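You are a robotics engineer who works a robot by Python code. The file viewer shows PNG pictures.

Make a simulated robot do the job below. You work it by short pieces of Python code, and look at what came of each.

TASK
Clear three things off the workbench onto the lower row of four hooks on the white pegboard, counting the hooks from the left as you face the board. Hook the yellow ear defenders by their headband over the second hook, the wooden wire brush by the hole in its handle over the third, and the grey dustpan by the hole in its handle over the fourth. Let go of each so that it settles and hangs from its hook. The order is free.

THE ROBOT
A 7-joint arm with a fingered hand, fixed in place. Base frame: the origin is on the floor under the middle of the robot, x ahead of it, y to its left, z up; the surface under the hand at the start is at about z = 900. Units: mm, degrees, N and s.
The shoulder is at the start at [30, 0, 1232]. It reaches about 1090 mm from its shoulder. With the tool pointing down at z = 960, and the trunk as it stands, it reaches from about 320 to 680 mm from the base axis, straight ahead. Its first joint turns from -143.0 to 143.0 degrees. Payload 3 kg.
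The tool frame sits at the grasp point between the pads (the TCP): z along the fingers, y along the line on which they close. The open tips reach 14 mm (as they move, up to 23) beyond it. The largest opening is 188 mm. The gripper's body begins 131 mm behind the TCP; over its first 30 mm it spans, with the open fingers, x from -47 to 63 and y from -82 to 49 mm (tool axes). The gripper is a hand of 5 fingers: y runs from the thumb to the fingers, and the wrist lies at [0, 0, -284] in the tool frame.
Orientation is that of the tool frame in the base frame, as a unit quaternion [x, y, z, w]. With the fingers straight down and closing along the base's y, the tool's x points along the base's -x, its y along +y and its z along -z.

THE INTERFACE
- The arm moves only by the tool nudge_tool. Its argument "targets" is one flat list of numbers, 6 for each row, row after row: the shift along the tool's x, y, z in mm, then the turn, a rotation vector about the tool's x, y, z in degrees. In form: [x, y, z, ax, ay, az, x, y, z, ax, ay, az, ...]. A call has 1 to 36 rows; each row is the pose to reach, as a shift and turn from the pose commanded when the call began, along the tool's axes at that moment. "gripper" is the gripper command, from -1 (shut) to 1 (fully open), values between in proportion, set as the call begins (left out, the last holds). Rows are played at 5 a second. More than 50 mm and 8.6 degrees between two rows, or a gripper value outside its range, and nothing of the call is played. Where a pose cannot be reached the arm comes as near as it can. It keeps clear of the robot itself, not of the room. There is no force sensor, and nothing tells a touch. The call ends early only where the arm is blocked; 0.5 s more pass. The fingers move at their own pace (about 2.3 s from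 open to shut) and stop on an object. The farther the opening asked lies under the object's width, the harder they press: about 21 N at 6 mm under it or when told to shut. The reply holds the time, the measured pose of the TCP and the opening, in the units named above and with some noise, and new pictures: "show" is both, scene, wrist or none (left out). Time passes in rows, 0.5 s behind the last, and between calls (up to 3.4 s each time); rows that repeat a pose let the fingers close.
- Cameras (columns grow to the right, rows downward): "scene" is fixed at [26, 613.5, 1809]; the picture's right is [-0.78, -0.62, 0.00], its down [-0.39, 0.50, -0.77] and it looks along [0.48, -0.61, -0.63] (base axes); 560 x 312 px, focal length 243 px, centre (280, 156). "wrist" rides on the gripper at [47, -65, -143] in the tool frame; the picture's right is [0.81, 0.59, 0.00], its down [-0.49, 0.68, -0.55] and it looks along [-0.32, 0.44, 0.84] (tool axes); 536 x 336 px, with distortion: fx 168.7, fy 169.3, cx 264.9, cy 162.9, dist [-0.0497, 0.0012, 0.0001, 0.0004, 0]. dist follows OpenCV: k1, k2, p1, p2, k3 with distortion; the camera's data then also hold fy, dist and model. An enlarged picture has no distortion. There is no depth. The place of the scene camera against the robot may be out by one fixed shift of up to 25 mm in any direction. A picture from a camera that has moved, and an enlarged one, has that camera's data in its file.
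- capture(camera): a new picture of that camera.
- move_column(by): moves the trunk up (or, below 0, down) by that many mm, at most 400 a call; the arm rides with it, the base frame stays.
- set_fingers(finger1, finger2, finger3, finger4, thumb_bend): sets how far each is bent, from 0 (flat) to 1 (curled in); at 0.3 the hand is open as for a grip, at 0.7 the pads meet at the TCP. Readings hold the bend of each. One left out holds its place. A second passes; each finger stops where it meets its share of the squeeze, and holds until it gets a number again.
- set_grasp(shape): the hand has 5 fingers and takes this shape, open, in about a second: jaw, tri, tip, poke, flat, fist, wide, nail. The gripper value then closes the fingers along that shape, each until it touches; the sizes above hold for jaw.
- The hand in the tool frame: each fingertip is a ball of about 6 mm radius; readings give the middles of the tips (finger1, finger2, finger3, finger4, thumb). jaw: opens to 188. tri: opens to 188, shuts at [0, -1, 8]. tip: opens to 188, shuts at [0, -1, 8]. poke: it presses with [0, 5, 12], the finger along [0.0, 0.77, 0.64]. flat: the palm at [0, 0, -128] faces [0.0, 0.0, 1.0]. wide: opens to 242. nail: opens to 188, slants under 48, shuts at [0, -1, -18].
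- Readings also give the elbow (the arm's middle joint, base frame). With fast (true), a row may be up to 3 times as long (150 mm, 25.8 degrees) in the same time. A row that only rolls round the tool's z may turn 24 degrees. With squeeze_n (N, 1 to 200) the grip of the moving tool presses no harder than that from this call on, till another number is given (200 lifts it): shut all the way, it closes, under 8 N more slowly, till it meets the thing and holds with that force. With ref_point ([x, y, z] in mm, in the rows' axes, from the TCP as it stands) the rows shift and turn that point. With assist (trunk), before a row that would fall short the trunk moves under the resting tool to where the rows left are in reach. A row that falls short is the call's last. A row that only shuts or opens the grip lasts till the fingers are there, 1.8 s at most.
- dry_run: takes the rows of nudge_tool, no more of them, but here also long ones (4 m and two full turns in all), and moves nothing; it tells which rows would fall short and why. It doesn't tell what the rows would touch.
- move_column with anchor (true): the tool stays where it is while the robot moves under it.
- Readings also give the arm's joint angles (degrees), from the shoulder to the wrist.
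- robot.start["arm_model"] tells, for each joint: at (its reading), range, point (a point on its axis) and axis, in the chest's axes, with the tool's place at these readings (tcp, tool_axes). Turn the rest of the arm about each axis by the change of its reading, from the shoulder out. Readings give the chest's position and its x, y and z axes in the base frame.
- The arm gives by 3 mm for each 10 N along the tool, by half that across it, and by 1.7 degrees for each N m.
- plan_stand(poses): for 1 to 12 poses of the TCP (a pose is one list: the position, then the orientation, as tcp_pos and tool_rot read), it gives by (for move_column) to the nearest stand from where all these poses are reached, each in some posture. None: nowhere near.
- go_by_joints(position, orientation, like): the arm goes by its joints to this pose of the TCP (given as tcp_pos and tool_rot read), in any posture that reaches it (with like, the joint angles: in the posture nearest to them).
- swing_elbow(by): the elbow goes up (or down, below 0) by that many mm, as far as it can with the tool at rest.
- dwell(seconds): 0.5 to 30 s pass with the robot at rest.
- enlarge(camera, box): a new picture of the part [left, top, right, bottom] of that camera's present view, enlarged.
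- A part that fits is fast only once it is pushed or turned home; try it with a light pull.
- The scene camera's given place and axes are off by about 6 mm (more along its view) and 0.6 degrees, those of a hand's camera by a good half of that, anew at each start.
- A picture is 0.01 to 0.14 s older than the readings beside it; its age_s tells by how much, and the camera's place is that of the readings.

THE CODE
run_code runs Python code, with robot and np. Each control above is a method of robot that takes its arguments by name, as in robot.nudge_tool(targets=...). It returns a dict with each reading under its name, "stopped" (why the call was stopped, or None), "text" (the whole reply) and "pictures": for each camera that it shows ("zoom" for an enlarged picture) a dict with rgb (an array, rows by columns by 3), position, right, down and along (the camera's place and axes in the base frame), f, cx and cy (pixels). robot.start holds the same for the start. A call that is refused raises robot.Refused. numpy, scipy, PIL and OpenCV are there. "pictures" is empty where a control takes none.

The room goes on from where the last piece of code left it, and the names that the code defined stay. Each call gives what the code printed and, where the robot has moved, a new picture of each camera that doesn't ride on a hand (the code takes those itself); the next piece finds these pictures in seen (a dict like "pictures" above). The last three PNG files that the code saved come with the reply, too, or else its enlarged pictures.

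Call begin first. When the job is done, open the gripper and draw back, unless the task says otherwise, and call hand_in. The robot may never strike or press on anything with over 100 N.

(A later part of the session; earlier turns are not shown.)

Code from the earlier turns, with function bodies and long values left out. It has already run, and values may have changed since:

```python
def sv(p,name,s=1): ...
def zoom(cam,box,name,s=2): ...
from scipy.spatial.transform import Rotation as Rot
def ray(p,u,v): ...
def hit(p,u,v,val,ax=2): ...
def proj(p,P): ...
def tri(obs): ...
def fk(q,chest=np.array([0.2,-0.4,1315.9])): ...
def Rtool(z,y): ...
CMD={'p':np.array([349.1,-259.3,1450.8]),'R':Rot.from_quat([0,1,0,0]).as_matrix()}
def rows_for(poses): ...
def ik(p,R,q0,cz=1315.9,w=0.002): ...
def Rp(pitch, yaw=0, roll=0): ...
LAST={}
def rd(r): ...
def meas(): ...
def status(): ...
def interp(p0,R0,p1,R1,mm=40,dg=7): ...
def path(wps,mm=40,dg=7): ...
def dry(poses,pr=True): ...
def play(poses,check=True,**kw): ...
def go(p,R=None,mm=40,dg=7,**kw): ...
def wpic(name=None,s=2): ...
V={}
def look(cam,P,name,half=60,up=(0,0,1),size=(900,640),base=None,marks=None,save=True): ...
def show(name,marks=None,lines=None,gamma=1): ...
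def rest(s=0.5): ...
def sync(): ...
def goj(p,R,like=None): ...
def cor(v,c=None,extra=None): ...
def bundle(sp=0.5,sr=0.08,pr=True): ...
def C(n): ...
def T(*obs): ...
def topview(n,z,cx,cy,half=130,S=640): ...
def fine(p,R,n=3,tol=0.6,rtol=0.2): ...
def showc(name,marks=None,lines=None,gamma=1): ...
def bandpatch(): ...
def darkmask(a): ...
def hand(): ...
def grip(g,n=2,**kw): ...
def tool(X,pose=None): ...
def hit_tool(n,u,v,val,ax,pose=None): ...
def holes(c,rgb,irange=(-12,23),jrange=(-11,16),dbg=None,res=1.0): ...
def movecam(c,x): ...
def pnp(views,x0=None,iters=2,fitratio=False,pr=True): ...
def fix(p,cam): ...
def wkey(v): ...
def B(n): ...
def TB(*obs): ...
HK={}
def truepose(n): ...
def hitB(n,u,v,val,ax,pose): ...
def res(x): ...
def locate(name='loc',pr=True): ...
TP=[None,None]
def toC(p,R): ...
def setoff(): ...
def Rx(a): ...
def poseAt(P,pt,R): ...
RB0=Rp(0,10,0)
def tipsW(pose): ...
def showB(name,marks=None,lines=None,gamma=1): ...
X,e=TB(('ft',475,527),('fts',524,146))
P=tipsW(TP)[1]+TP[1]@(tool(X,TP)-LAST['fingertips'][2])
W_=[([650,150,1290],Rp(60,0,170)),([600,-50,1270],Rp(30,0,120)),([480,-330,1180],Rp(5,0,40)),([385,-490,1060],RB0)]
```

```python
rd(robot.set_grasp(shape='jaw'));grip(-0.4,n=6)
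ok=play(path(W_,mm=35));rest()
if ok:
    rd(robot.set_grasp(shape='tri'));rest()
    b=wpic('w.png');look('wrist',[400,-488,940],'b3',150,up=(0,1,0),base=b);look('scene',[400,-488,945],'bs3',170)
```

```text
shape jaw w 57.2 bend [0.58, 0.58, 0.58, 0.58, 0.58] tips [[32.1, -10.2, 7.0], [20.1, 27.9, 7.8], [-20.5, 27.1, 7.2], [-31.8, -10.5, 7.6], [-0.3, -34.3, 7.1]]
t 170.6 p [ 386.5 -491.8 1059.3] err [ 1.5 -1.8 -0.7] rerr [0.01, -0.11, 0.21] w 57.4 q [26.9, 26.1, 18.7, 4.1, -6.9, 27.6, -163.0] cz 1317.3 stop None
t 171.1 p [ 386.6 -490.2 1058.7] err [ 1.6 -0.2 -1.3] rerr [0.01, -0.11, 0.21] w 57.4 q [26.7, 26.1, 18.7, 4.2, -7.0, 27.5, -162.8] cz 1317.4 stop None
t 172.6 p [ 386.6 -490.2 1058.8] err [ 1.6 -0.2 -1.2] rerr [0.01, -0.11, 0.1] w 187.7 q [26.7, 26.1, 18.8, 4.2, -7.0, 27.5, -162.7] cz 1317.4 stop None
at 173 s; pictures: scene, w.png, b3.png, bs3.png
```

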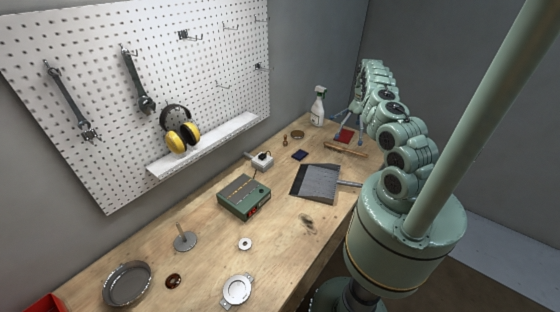

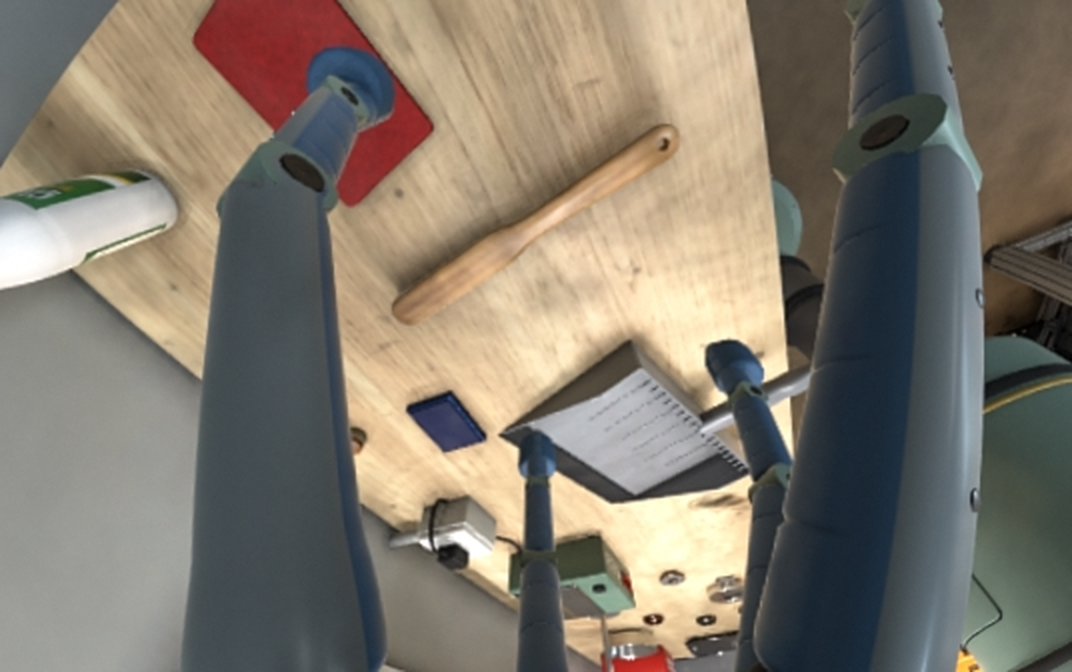

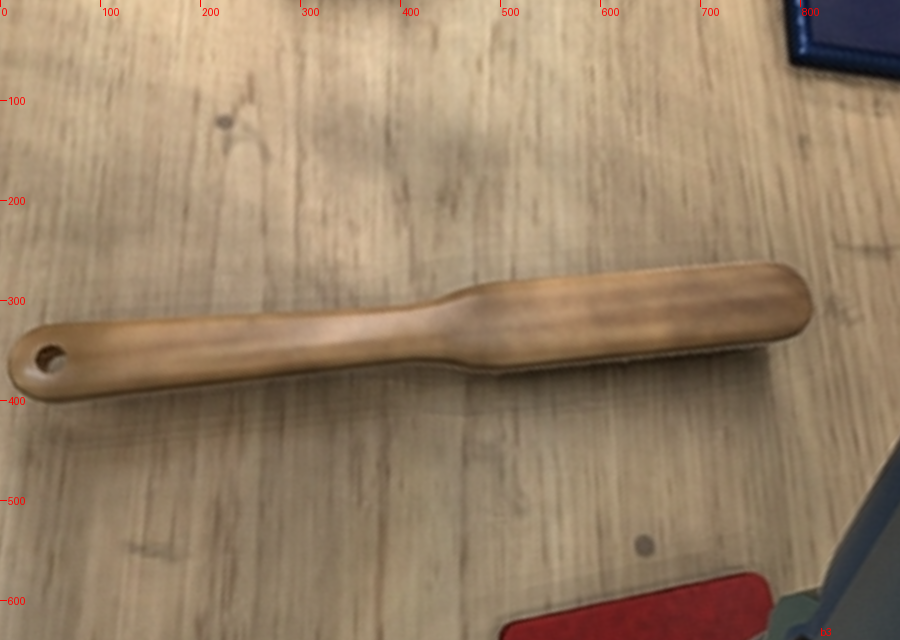

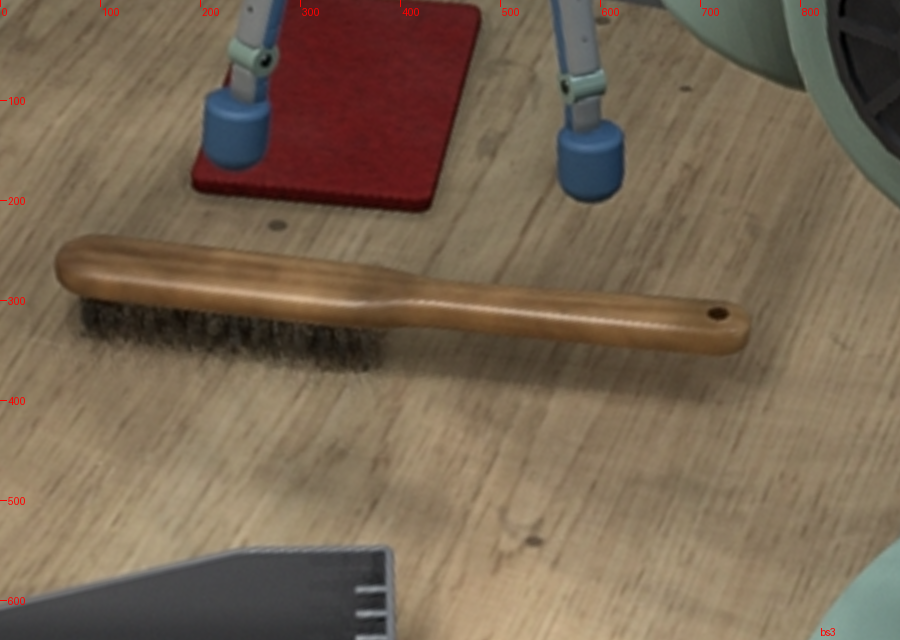

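```python
grip(-0.35,n=6)
go([385,-400,1010],Rp(0,5,0));rest()
b=wpic();look('wrist',[400,-488,940],'b4',170,up=(0,1,0),base=b);
go([385,-490,1000],RB0);rest()
b=wpic();look('wrist',[370,-492,940],'b5',120,up=(0,1,0),base=b);look('wrist',[287,-508,945],'b5z',25,up=(0,1,0),base=b);
```

```text
shape tri w 59.8 bend [0.0, 0.57, 0.57, 0.0, 0.57] tips [[138.4, -45.4, -18.0], [20.8, 28.3, 7.3], [-20.6, 28.8, 7.7], [-136.3, -43.9, -16.5], [-0.3, -36.1, 7.8]]
t 177.3 p [ 384.9 -401.1 1008.3] err [-0.1 -1.1 -1.7] rerr [-0.34, -0.13, -0.07] w 59.9 q [15.8, 21.1, 26.0, 13.3, -25.1, 18.8, -145.2] cz 1320.2 stop None
t 177.8 p [ 384.7 -401.4 1008.5] err [-0.3 -1.4 -1.5] rerr [-0.22, -0.12, -0.07] w 59.9 q [15.9, 21.2, 25.9, 13.2, -24.8, 18.8, -145.5] cz 1320.2 stop None
t 179.1 p [ 383.5 -488.7  998.3] err [-1.5  1.3 -1.7] rerr [0.23, 0.02, -0.13] w 59.8 q [26.3, 28.4, 19.3, 4.4, -2.9, 25.4, -163.8] cz 1320.2 stop None
t 179.6 p [ 383.8 -488.5  998.4] err [-1.2  1.5 -1.6] rerr [0.12, -0.1, -0.13] w 59.8 q [26.2, 28.4, 19.3, 4.5, -3.0, 25.3, -163.7] cz 1320.2 stop None
at 180 s; pictures: scene, b4.png, b5.png, b5z.png
```

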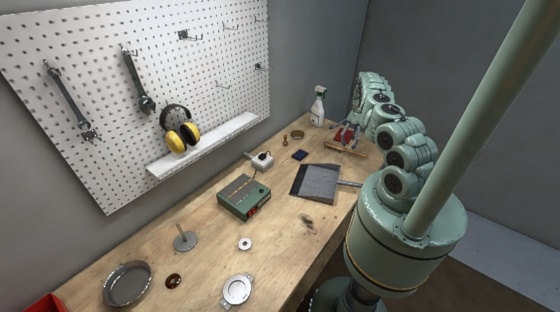

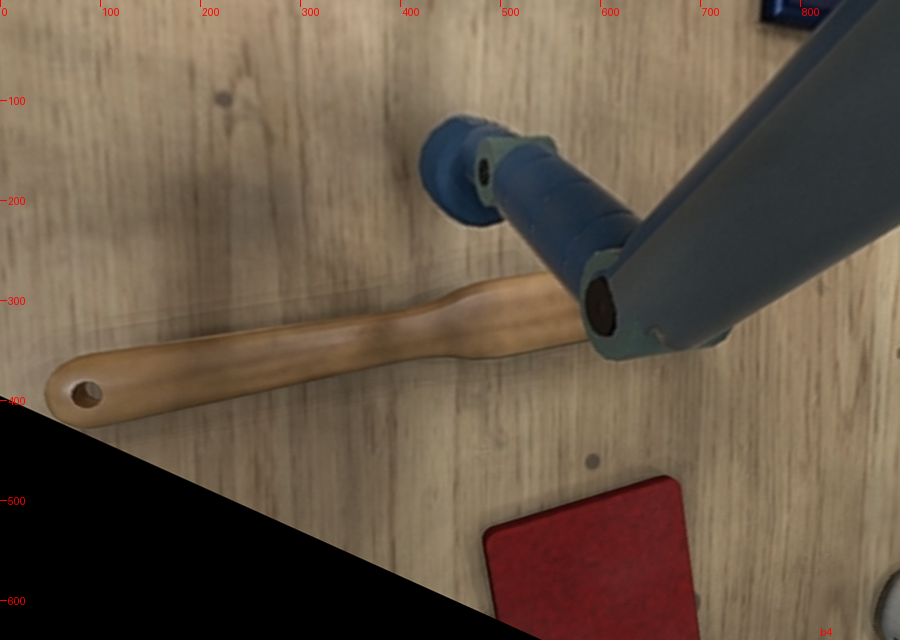

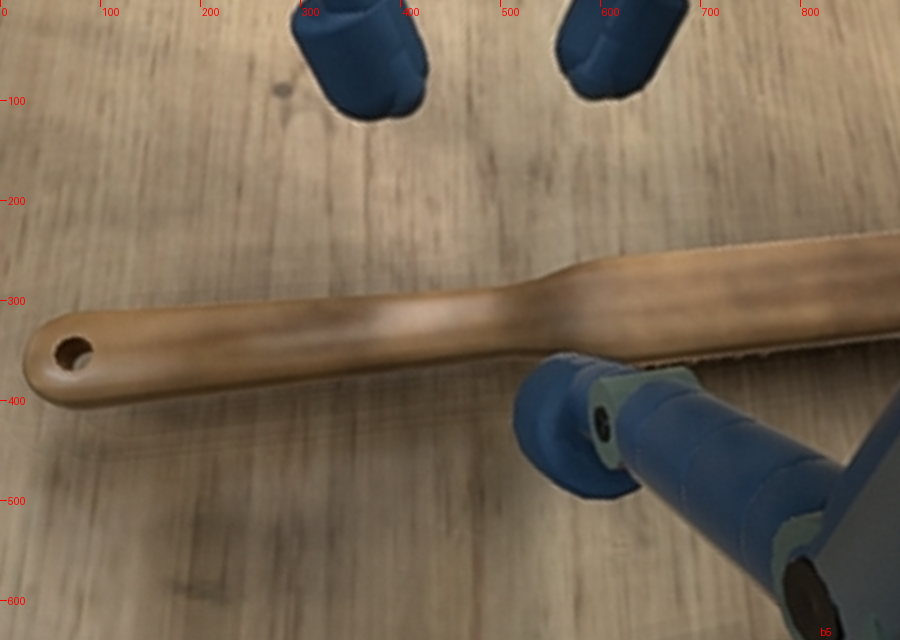

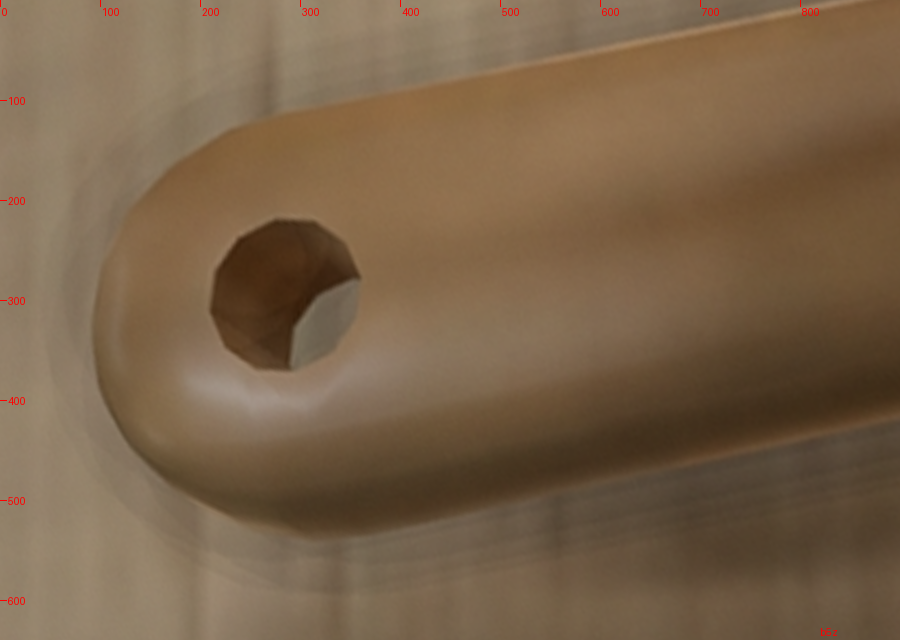

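```python
X,e=T(('b3',51,359),('b4',86,394),('b5z',285,295));print('hole top',X,e);BH=X
print('knots',T(('b3',224,121),('b4',224,99),('b5',282,90)),T(('b3',644,546),('b4',593,461)))
rim=[hit(C('b5z'),*uv,BH[2]) for uv in[(210,307),(238,238),(277,218),(347,243),(360,278),(350,325),(291,370),(225,346)]]
print('r',[round(np.linalg.norm(p-BH),2) for p in rim])
for t in(12,13,14,15,16):
    print(t,[round(np.linalg.norm((hit(C('b5z'),*uv,BH[2]-t)-BH)[:2]),2) for uv in[(291,367),(293,328),(317,294),(360,278)]])
zm=BH[2]-7
for n,pairs in(('b5',[((80,311),(80,408)),((300,298),(300,379)),((400,293),(400,364)),((490,287),(490,353)),((620,258),(630,362)),((880,233),(880,338))]),('b3',[((500,283),(500,372)),((760,263),(760,343))])):
    for a,b_ in pairs:
        A,B_=hit(C(n),*a,zm),hit(C(n),*b_,zm);m=(A+B_)/2;print(n,'mid',m,'s',round(np.linalg.norm((m-BH)[:2]),1),'w',round(np.linalg.norm(A-B_),1),'ang',round(np.degrees(np.arctan2(*(m-BH)[[1,0]])),1))
print('end',hit(C('b3'),812,300,zm),hit(C('b5z'),93,335,zm))
c=C('h3e');print('wire',np.linalg.norm(HK['h3bend']-c['position'])/c['f']*np.array([31,36]))
```

```text
hole top [ 286.2 -507.3  946.8] [1.4 0.3 1.2]
knots (array([ 324.6, -404.5,  905.7]), array([1.2, 0.6, 1.2])) (array([ 484.4, -559.4,  904.5]), array([0.7, 0.7]))
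r [np.float64(5.18), np.float64(5.67), np.float64(5.53), np.float64(4.56), np.float64(3.85), np.float64(3.1), np.float64(3.27), np.float64(4.55)]
12 [np.float64(4.61), np.float64(5.02), np.float64(5.13), np.float64(4.89)]
13 [np.float64(4.96), np.float64(5.44), np.float64(5.55), np.float64(5.2)]
14 [np.float64(5.32), np.float64(5.87), np.float64(5.97), np.float64(5.53)]
15 [np.float64(5.7), np.float64(6.3), np.float64(6.4), np.float64(5.87)]
16 [np.float64(6.07), np.float64(6.73), np.float64(6.82), np.float64(6.22)]
b5 mid [ 284.6 -505.6  939.8] s 2.3 w 24.6 ang 132.8
b5 mid [ 337.  -498.5  939.8] s 51.6 w 21.4 ang 9.9
b5 mid [ 362.3 -494.9  939.8] s 77.2 w 19.2 ang 9.2
b5 mid [ 385.9 -491.7  939.8] s 100.9 w 18.3 ang 8.9
b5 mid [ 422.7 -487.3  939.8] s 138.0 w 29.6 ang 8.3
b5 mid [ 497.9 -476.9  939.8] s 214.0 w 32.5 ang 8.2
b3 mid [ 422.1 -490.   939.8] s 137.1 w 30.6 ang 7.2
b3 mid [ 517.7 -476.   939.8] s 233.7 w 30.1 ang 7.7
end [ 538.5 -473.9  939.8] [ 271.3 -505.9  939.8]
wire [4.  4.6]
at 180 s; pictures: none, as the robot has not moved
```

```python
def circ(P):
    P=np.array(P)[:,:2];A=np.c_[2*P,np.ones(len(P))];s=np.linalg.lstsq(A,(P**2).sum(1),rcond=None)[0];return s[:2],np.sqrt(s[2]+s[0]**2+s[1]**2)
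c0,r0=circ(rim);print(c0,round(r0,2))
for t in(12,13,14,15,16):
    print(t,[round(float(np.linalg.norm(hit(C('b5z'),*uv,BH[2]-t)[:2]-c0)),2) for uv in[(291,367),(293,328),(317,294),(360,278)]])
ang=8.0;RB=Rp(0,ang,0);dv=np.array([np.cos(np.radians(ang)),np.sin(np.radians(ang)),0])
PB=np.r_[c0,0]+dv*90;PB[1]=-493.2;PB[2]=946.8-7.5+2.2-1.0;print(PB)
dry(path([(PB+[0,0,30],RB),(PB,RB)],mm=10))
go(PB+[0,0,30],RB,mm=15);fine(PB+[0,0,30],RB,n=2,tol=0.8)
b=wpic();look('wrist',[370,-492,940],'b6',120,up=(0,1,0),base=b,save=False)
showc('b6',marks=[np.r_[c0,946.8],PB+[0,0,6]]);look('scene',[380,-488,950],'bs3',150);
```

```text
[ 285.3 -506.2] 4.34
12 [3.97, 3.86, 3.77, 3.81]
13 [4.24, 4.27, 4.2, 4.07]
14 [4.54, 4.68, 4.62, 4.35]
15 [4.86, 5.1, 5.04, 4.65]
16 [5.19, 5.52, 5.47, 4.97]
[ 374.5 -493.2  940.5]
every row is in reach
t 180.6 p [ 373.8 -494.2  969.9] err [-0.7 -1.  -0.6] rerr [0.24, -0.1, -0.09] w 59.8 q [27.5, 29.6, 19.1, 4.4, -0.7, 24.5, -163.4] cz 1320.2 stop None
fine: at [ 375.6 -491.9  968.4] err [ 1.1  1.3 -2.1] [-0.58, 0.07, 0.02] cmd off [0.6 1.4 0.3]
at 183 s; pictures: scene, _b6.png, bs3.png
```

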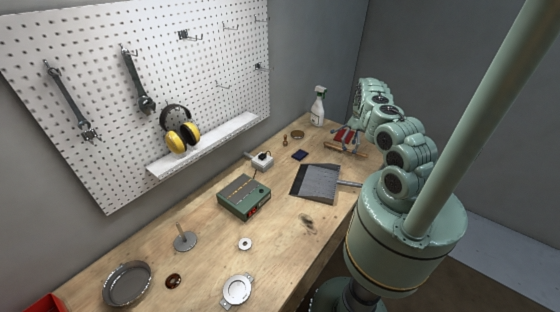

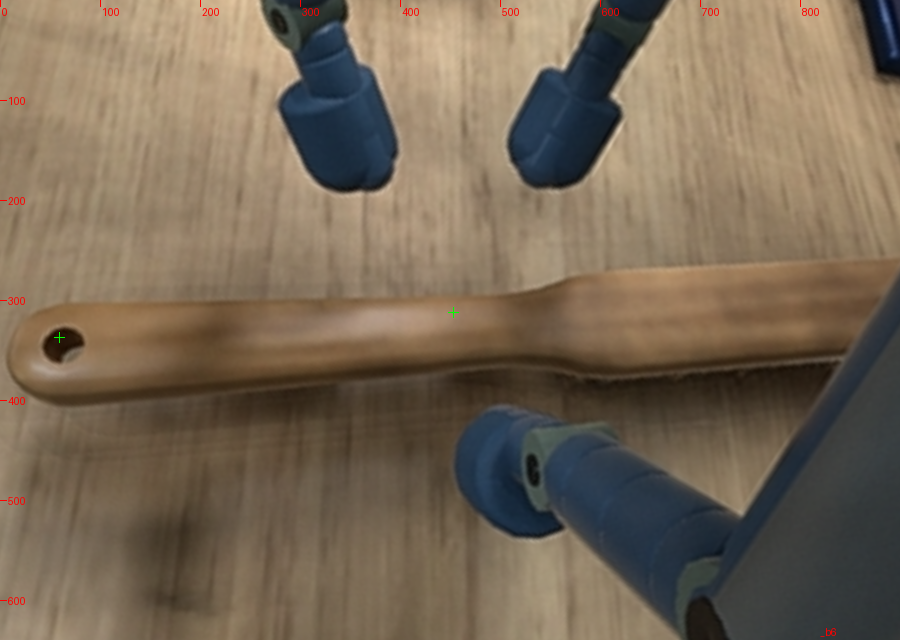

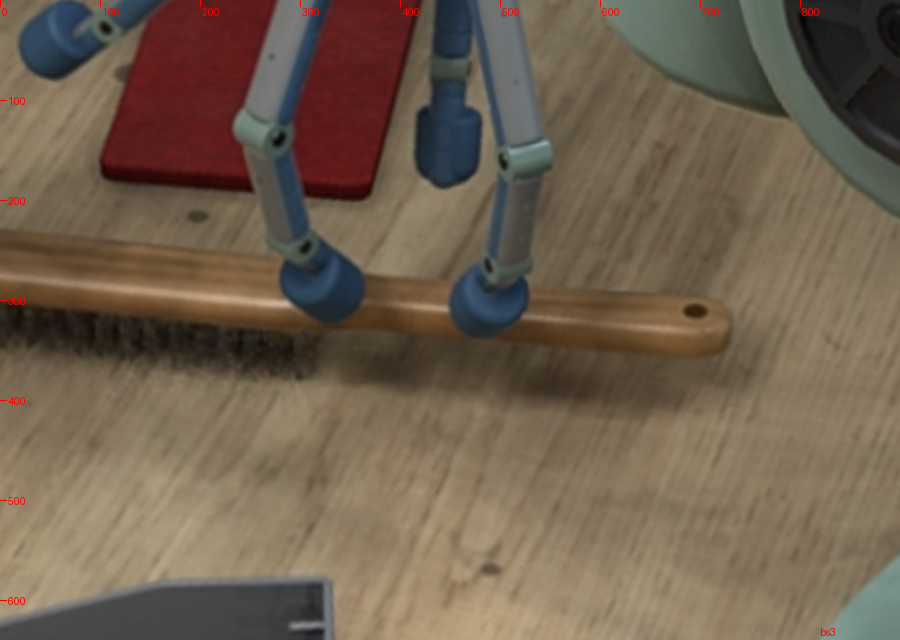

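```python
go(CMD['p']+[0,-2,-27.5],mm=7);rest()
b=wpic();look('wrist',[370,-492,940],'b6',120,up=(0,1,0),base=b,save=False)
mp,mR=meas()
showc('b6',marks=[np.r_[c0,946.8],mp+[0,0,-2.2]]);look('scene',[380,-488,945],'bs3',120);
```

```text
t 184.4 p [ 374.3 -494.2  943. ] err [-0.7 -0.4 -0.3] rerr [-0.21, 0.1, 0.06] w 59.8 q [28.2, 30.7, 18.3, 4.4, 1.1, 23.4, -163.1] cz 1320.2 stop None
t 184.9 p [ 374.2 -494.   943.1] err [-0.8 -0.2 -0.2] rerr [-0.21, 0.1, 0.06] w 59.8 q [28.1, 30.7, 18.4, 4.5, 1.0, 23.3, -163.1] cz 1320.2 stop None
at 185 s; pictures: scene, _b6.png, bs3.png
```

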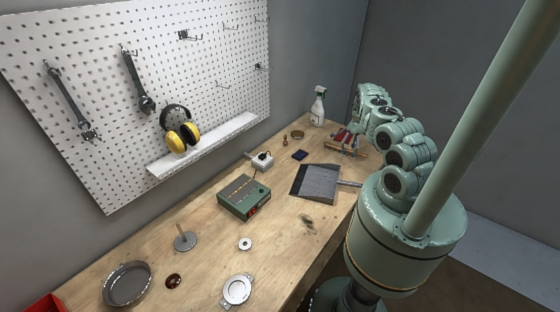

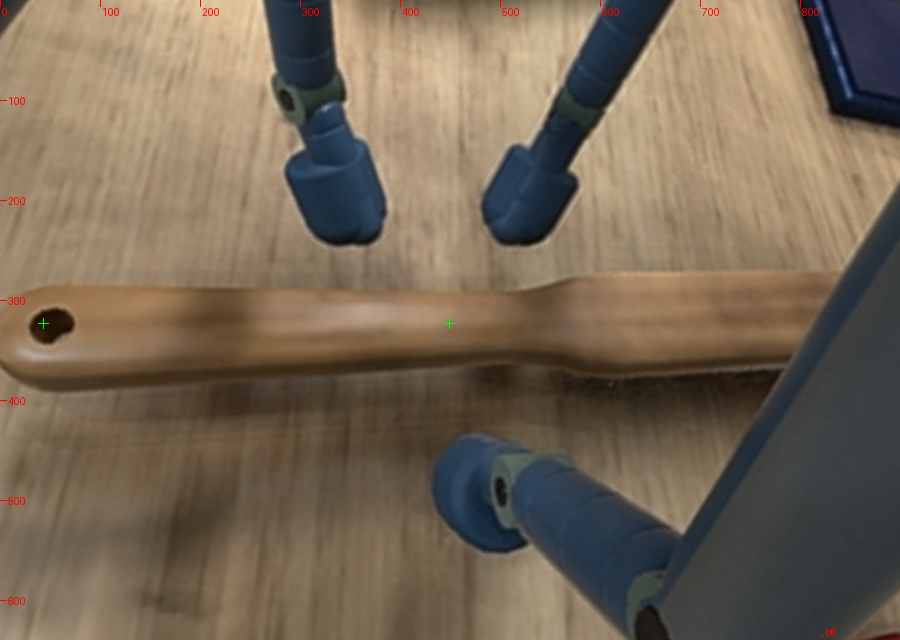

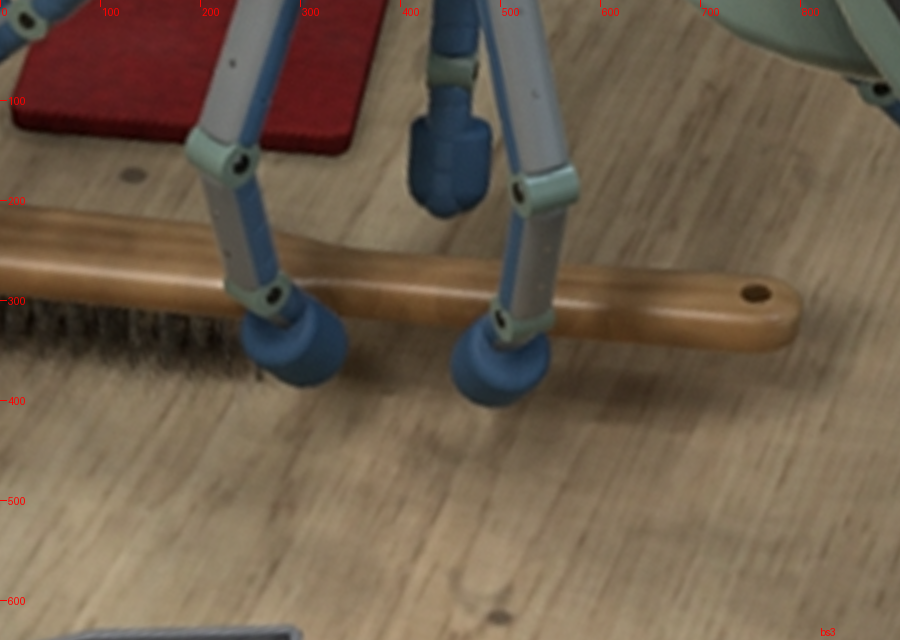

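```python
go(CMD['p']+[0,0,-1.5]);grip(-0.65,n=4);grip(-1,n=6,squeeze_n=200);rest();hand()
def toolview(name,ctr=(40,0,0),half=110,**kw):
    b=wpic();mp,mR=meas()
    return look('wrist',mp+mR@np.array(ctr,float),name,half,up=mR[:,1],base=b,**kw)
toolview('b7')
go(CMD['p']+[0,0,25],mm=6);rest();hand()
toolview('b8');look('scene',[400,-488,965],'bs4',170);
```

```text
t 185.4 p [ 374.8 -494.6  941.1] err [-0.2 -0.8 -0.7] rerr [-0.21, 0.1, 0.06] w 59.8 q [28.2, 30.7, 18.3, 4.5, 1.1, 23.3, -163.1] cz 1320.2 stop None
shape tri w 33.2 bend [0.0, 0.63, 0.63, 0.0, 0.63] tips [[139.1, -44.9, -17.7], [13.1, 18.1, 7.1], [-12.9, 17.6, 7.4], [-136.4, -43.8, -16.6], [0.7, -21.8, 8.2]]
shape tri w 19.2 bend [0.14, 0.67, 0.67, 0.17, 0.66] tips [[117.8, -37.5, -0.9], [9.3, 12.7, 6.2], [-8.3, 10.8, 7.4], [-111.9, -36.5, 2.1], [-0.2, -13.9, 7.6]]
t 189.7 p [ 374.8 -494.6  940.9] err [-0.2 -0.8 -0.9] rerr [-0.21, 0.1, 0.06] w 19.2 q [28.2, 30.7, 18.3, 4.5, 1.1, 23.3, -163.1] cz 1320.2 stop None
shape tri w 19.2 bend [0.14, 0.67, 0.67, 0.17, 0.66] tips [[117.8, -37.5, -0.9], [9.3, 12.7, 6.2], [-8.3, 10.8, 7.4], [-111.9, -36.5, 2.1], [-0.2, -13.9, 7.6]]
t 191.3 p [ 375.8 -495.2  967.4] err [ 0.8 -1.4  0.6] rerr [-0.21, 0.1, 0.06] w 18.8 q [26.5, 29.2, 19.6, 4.6, -1.9, 24.4, -163.0] cz 1309.4 stop None
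t 191.8 p [ 375.7 -495.1  967.1] err [ 0.7 -1.3  0.3] rerr [-0.21, 0.1, 0.06] w 18.9 q [26.5, 29.2, 19.5, 4.6, -1.9, 24.4, -163.0] cz 1309.7 stop None
shape tri w 18.9 bend [0.14, 0.67, 0.67, 0.17, 0.66] tips [[117.8, -37.5, -0.9], [8.6, 11.1, 7.0], [-8.3, 10.8, 7.4], [-111.9, -36.5, 2.1], [-0.2, -13.9, 7.6]]
at 192 s; pictures: scene, b7.png, b8.png, bs4.png
```

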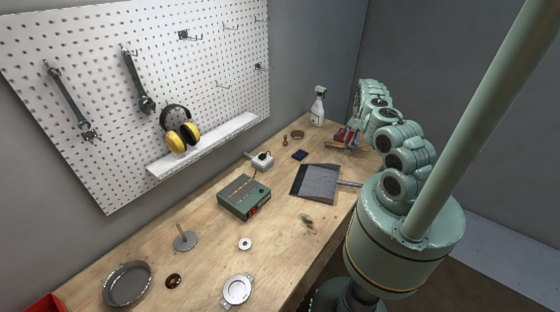

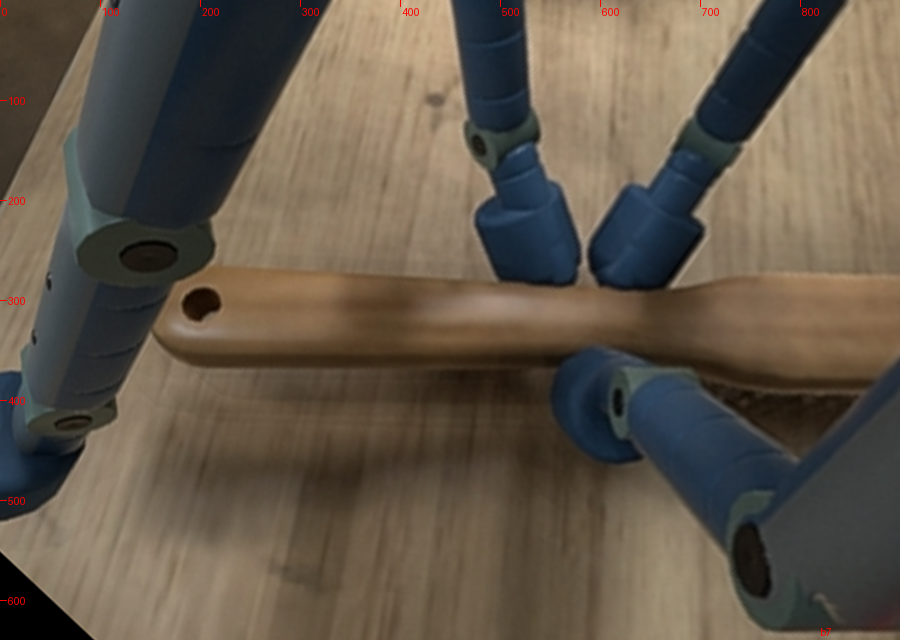

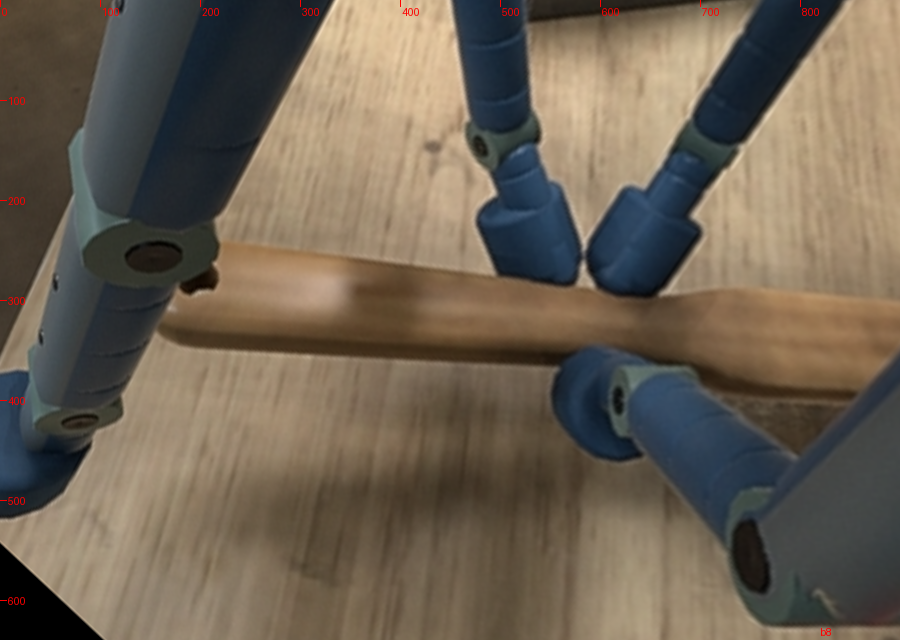

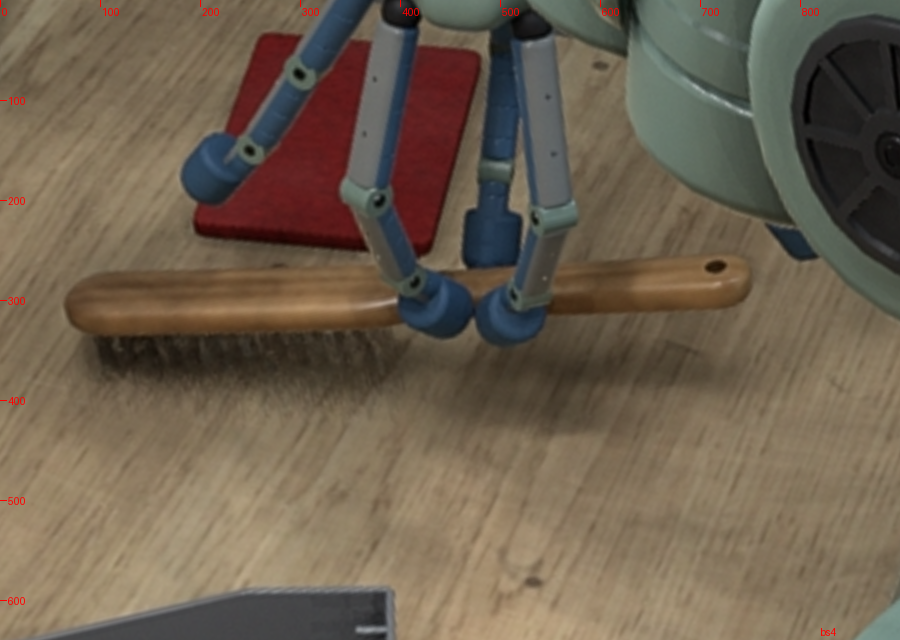

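```python
go(CMD['p']+[0,0,-25],mm=5);rest();hand()
grip(-0.65,n=3);grip(-0.35,n=3)
go(CMD['p']+[0,0,45],mm=10)
rd(robot.set_grasp(shape='jaw'));grip(0.7,n=3)
PB2=np.r_[c0,0]+dv*158;PB2[1]-=1.5;PB2[2]=941.5
dry(path([(PB2+[0,0,40],RB),(PB2,RB)],mm=10))
go(PB2+[0,0,40],RB,mm=20);rest();hand()
toolview('b7',ctr=(40,0,40),half=160)
look('scene',[400,-488,955],'bs4',170);
```

```text
t 193.3 p [ 375.1 -495.8  943.9] err [ 0.1 -2.   2.1] rerr [-0.21, 0.1, 0.06] w 18.7 q [27.6, 30.2, 18.8, 4.5, 0.2, 23.6, -163.2] cz 1309.7 stop None
t 193.8 p [ 375.1 -495.8  943.9] err [ 0.1 -2.   2.1] rerr [-0.21, 0.1, 0.06] w 18.7 q [27.6, 30.2, 18.8, 4.5, 0.2, 23.6, -163.2] cz 1309.7 stop None
shape tri w 18.7 bend [0.14, 0.67, 0.68, 0.17, 0.66] tips [[117.8, -37.5, -0.9], [8.0, 10.1, 5.9], [-7.2, 9.8, 6.4], [-111.9, -36.5, 2.1], [-0.2, -13.9, 7.6]]
shape tri w 33.6 bend [0.0, 0.63, 0.63, 0.0, 0.63] tips [[136.8, -44.2, -16.3], [13.6, 17.6, 7.1], [-12.9, 17.5, 6.9], [-138.4, -45.6, -18.5], [0.3, -23.7, 7.9]]
shape tri w 61.9 bend [0.0, 0.57, 0.57, 0.0, 0.57] tips [[136.5, -44.6, -17.1], [22.3, 29.9, 6.9], [-22.7, 29.6, 8.1], [-138.4, -45.6, -18.5], [-0.2, -37.0, 8.3]]
t 198.1 p [ 376.1 -494.9  987.7] err [ 1.1 -1.1  0.9] rerr [-0.21, 0.1, 0.06] w 61.9 q [26.5, 28.1, 19.6, 5.0, -4.1, 24.6, -162.4] cz 1309.7 stop None
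shape jaw w 159.6 bend [0.36, 0.36, 0.36, 0.36, 0.36] tips [[81.6, -26.7, 8.5], [50.1, 68.8, 7.7], [-50.6, 69.5, 7.3], [-81.3, -27.8, 7.8], [-0.2, -85.5, 7.7]]
every row is in reach
t 202.2 p [ 441.8 -485.1  982.7] err [0.  0.6 1.2] rerr [-0.11, -0.12, 0.02] w 159.7 q [32.3, 31.4, 11.9, -0.3, 1.7, 29.1, -154.1] cz 1300.3 stop None
t 202.7 p [ 440.8 -486.2  981.4] err [-1.  -0.5 -0.1] rerr [-0.11, -0.12, 0.02] w 159.7 q [32.4, 31.4, 11.9, -0.3, 1.8, 29.0, -154.2] cz 1300.4 stop None
shape jaw w 159.7 bend [0.36, 0.36, 0.36, 0.36, 0.36] tips [[81.6, -26.7, 8.5], [50.1, 68.8, 7.7], [-50.6, 69.5, 7.3], [-81.3, -27.8, 7.8], [-0.2, -85.5, 7.7]]
at 203 s; pictures: scene, b7.png, bs4.png
```

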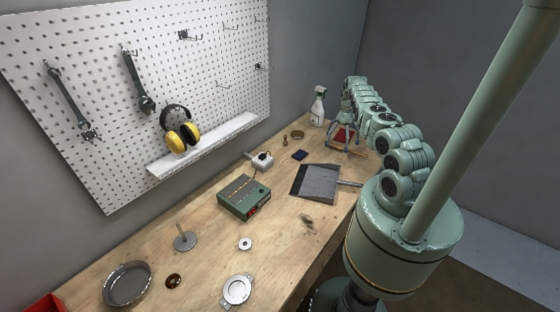

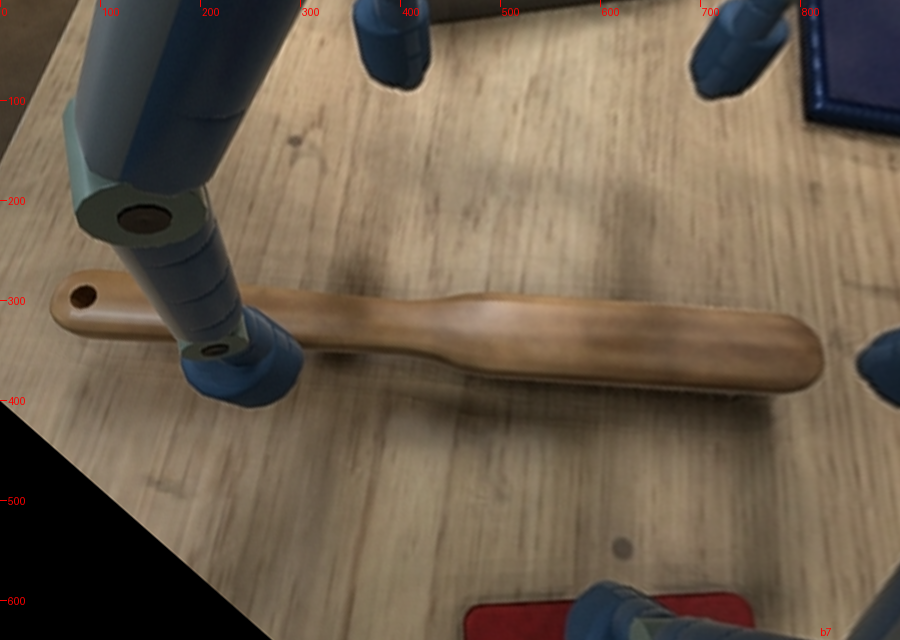

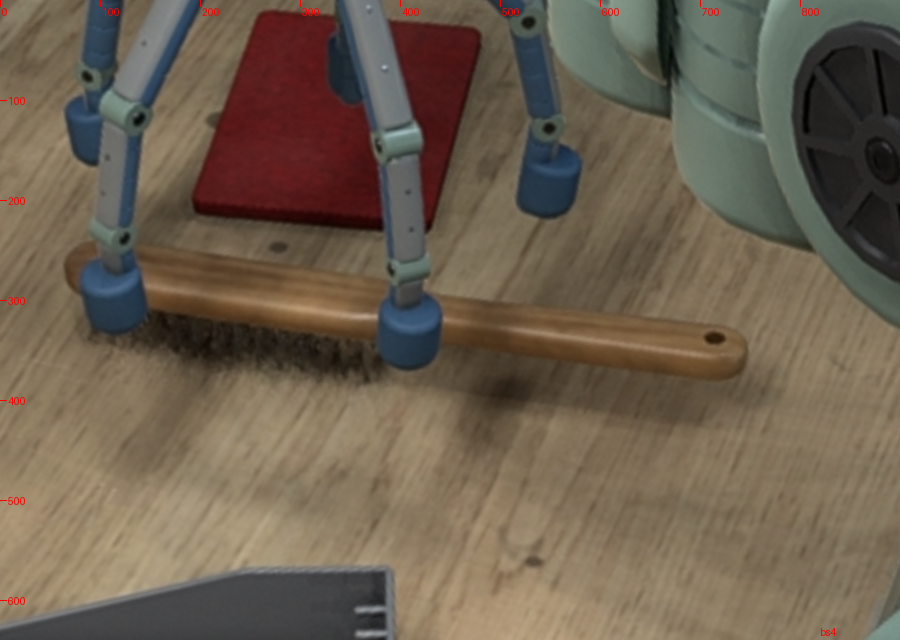

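```python
mp,mR=meas()
for a,b_ in[((85,270),(85,336)),((380,298),(380,351)),((520,294),(515,377)),((760,312),(755,390))]:
    A,B_=hit(C('b7'),*a,940),hit(C('b7'),*b_,940);print(tool((A+B_)/2),round(np.linalg.norm(A-B_),1))
print(tool(hit(C('b7'),83,297,946.8)))
```

```text
[159.4   3.8  41.1] 24.6
[58.6 -2.6 41.3] 19.4
[10.7 -5.7 41.4] 30.4
[-74.  -10.3  41.6] 29.4
[156.    3.1  34.3]
at 203 s; pictures: none, as the robot has not moved
```

```python
RB=CMD['R']@Rot.from_euler('z',3.5,degrees=True).as_matrix()
go(CMD['p']+mR@[0,-4.7,0],RB,gripper=1);rest(1.0)
go(CMD['p']+[0,0,941.5-meas()[0][2]],mm=8);rest()
toolview('b7',ctr=(40,0,2),half=150);look('scene',[430,-488,945],'bs4',170)
```

```text
t 203.4 p [ 442.5 -490.1  981.5] err [ 0.   0.3 -0. ] rerr [0.0, -0.11, 0.2] w 184.6 q [34.5, 31.4, 10.6, -0.9, 1.6, 29.8, -150.3] cz 1289.4 stop None
t 204.4 p [ 442.4 -491.1  981.4] err [-0.1 -0.7 -0.1] rerr [0.12, -0.11, 0.2] w 186.5 q [34.6, 31.5, 10.6, -0.9, 1.7, 29.9, -150.3] cz 1289.6 stop None
t 205.9 p [ 441.8 -491.   941.8] err [-0.7 -0.6  0.2] rerr [0.01, -0.23, 0.2] w 186.5 q [38.5, 33.5, 8.0, -1.5, 3.0, 28.6, -149.0] cz 1299.8 stop None
t 206.4 p [ 441.5 -490.7  941.5] err [-1.  -0.3 -0.1] rerr [0.12, -0.11, 0.2] w 186.5 q [38.4, 33.5, 8.0, -1.5, 3.0, 28.6, -149.0] cz 1299.8 stop None
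at 206 s; pictures: scene, b7.png, bs4.png
```

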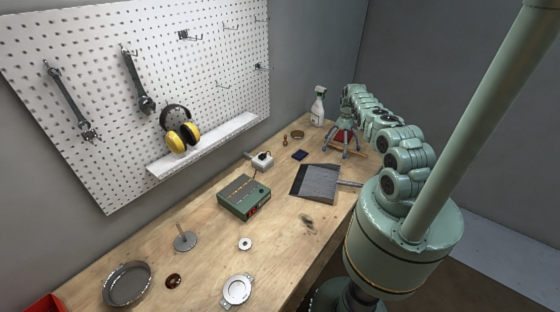

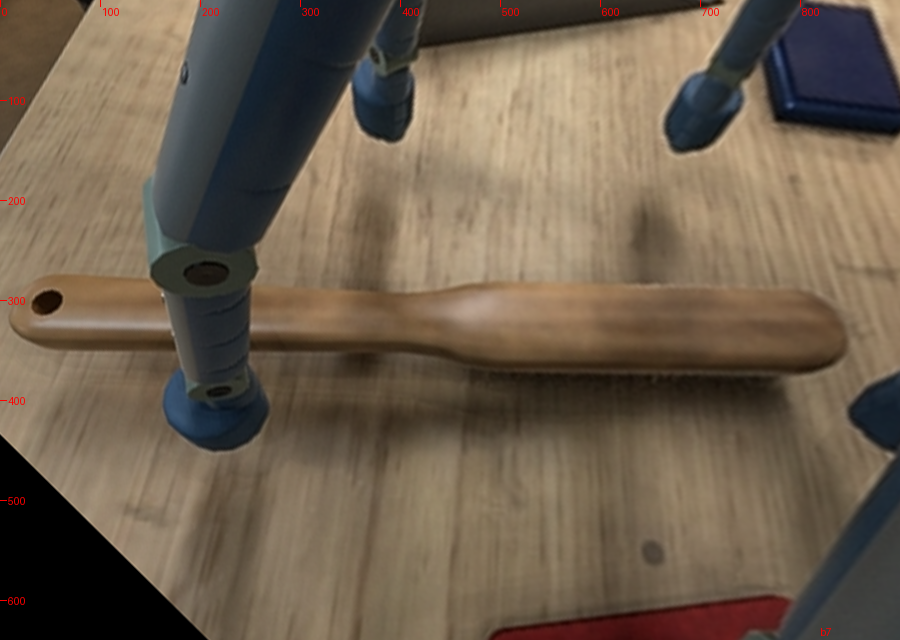

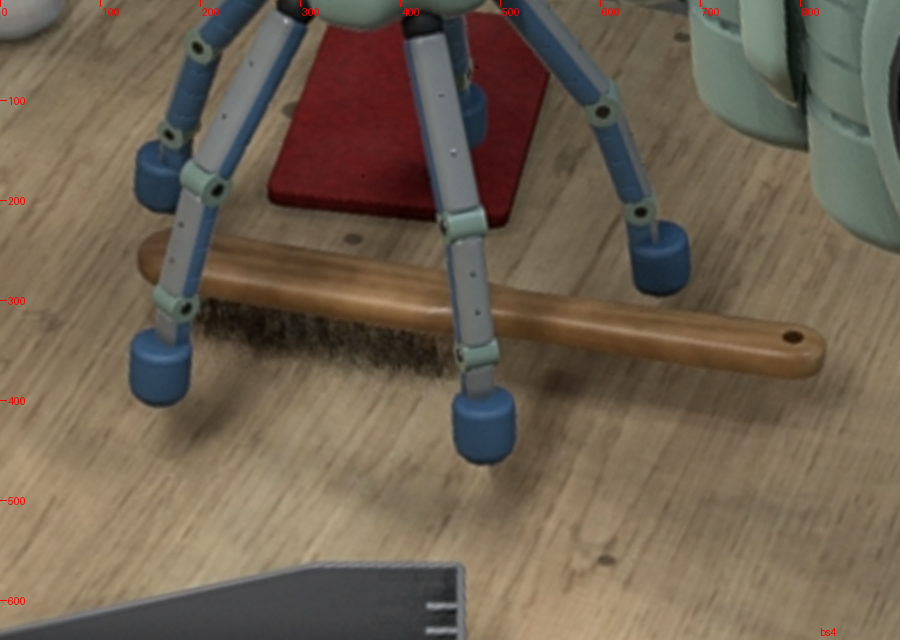

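```python
go(CMD['p']+[0,0,-2.0]);rest()
def sf(wait=0.5,**kw):
    rd(robot.set_fingers(**kw))
    if wait:rd(robot.dwell(seconds=wait))
    hand()
sf(finger2=0.56,finger3=0.56,thumb_bend=0.57,finger1=0.38,finger4=0.33)
sf(finger2=0.6,finger3=0.6,thumb_bend=0.62)
sf(finger2=0.7,finger3=0.7,thumb_bend=0.7)
toolview('b7',ctr=(40,0,2),half=150)
sf(finger1=0.46,finger4=0.39)
sf(finger1=0.55,finger4=0.48)
toolview('b8',ctr=(40,0,2),half=150);look('scene',[430,-488,945],'bs4',170);
```

```text
t 206.9 p [ 441.4 -490.6  938. ] err [-1.1 -0.2 -1.6] rerr [0.11, 0.0, 0.2] w 186.5 q [40.1, 33.3, 6.8, -1.2, 2.4, 28.3, -148.4] cz 1299.9 stop None
t 207.4 p [ 441.8 -490.2  938.1] err [-0.7  0.2 -1.5] rerr [0.12, -0.11, 0.2] w 186.5 q [40.1, 33.3, 6.8, -1.1, 2.4, 28.3, -148.4] cz 1299.9 stop None
shape fingers w 68.0 bend [0.38, 0.52, 0.53, 0.33, 0.56] tips [[76.8, -25.2, 7.1], [27.2, 38.0, 10.9], [-26.5, 36.9, 10.5], [-89.0, -29.6, 7.5], [0.0, -54.2, 12.5]]
shape fingers w 62.4 bend [0.38, 0.6, 0.6, 0.33, 0.62] tips [[76.8, -25.2, 7.1], [17.9, 24.4, 6.7], [-18.4, 24.1, 7.6], [-89.0, -29.6, 7.5], [-0.5, -25.1, 7.9]]
shape fingers w 63.0 bend [0.38, 0.61, 0.61, 0.33, 0.68] tips [[76.8, -25.2, 7.1], [14.9, 20.9, 13.3], [-15.1, 21.8, 11.9], [-89.0, -29.6, 7.5], [-0.9, -15.9, 9.8]]
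shape fingers w 44.8 bend [0.46, 0.61, 0.61, 0.38, 0.68] tips [[59.9, -18.5, 8.0], [14.9, 20.9, 13.3], [-15.1, 21.8, 11.9], [-76.5, -25.0, 8.2], [-0.9, -15.9, 9.8]]
shape fingers w 25.5 bend [0.55, 0.6, 0.61, 0.48, 0.68] tips [[39.9, -13.2, 7.9], [16.4, 21.3, 12.7], [-16.4, 20.4, 12.8], [-54.6, -18.0, 7.7], [0.2, -15.9, 10.0]]
at 215 s; pictures: scene, b7.png, b8.png, bs4.png
```

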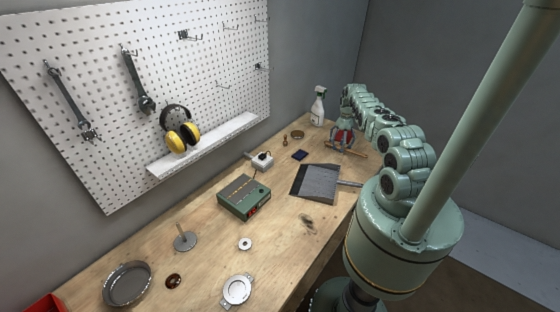

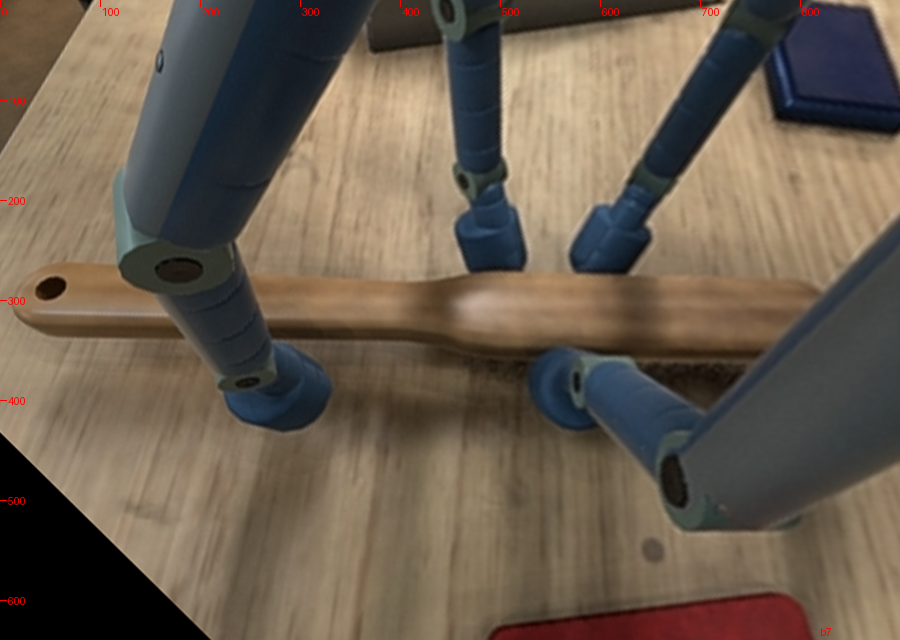

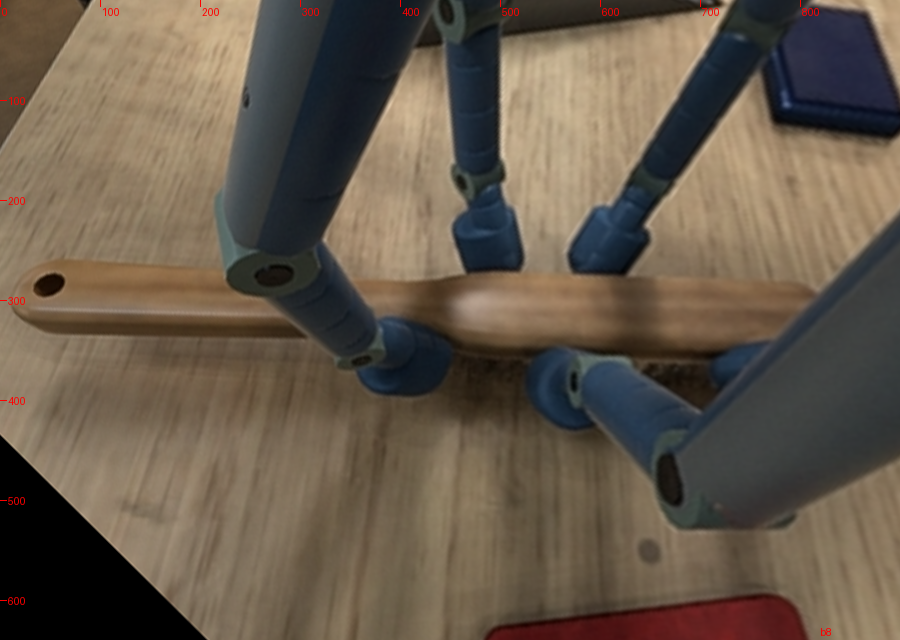

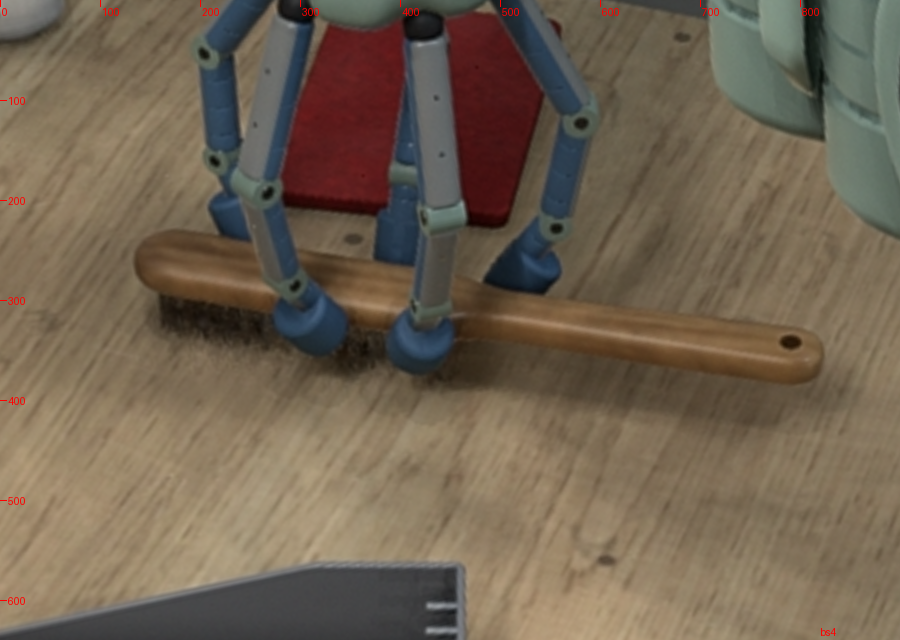

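```python
sf(finger1=0.61,finger4=0.55)
toolview('b7',ctr=(40,0,2),half=150)
go(CMD['p']+[0,0,30],mm=6);rest(2.0);hand()
toolview('b8',ctr=(40,0,2),half=150);look('scene',[430,-488,970],'bs4',170);
```

```text
shape fingers w 22.8 bend [0.56, 0.6, 0.6, 0.54, 0.68] tips [[38.3, -12.5, 8.9], [15.9, 23.1, 13.8], [-16.7, 23.1, 13.1], [-42.3, -14.9, 7.2], [0.2, -14.3, 9.7]]
t 217.9 p [ 443.4 -490.1  968.9] err [ 0.9  0.3 -0.7] rerr [-0.22, -0.12, 0.2] w 22.4 q [39.5, 31.4, 7.2, 0.4, 1.2, 28.1, -148.6] cz 1299.9 stop None
t 219.9 p [ 443.1 -490.6  968.6] err [ 0.6 -0.2 -1. ] rerr [-0.11, -0.12, 0.2] w 22.3 q [39.6, 31.5, 7.1, 0.1, 1.2, 28.3, -148.5] cz 1299.9 stop None
shape fingers w 22.3 bend [0.56, 0.6, 0.6, 0.54, 0.68] tips [[38.3, -12.5, 8.9], [16.7, 23.0, 14.0], [-16.7, 23.1, 13.1], [-41.3, -13.3, 7.0], [-0.3, -13.1, 9.5]]
at 220 s; pictures: scene, b7.png, b8.png, bs4.png
```

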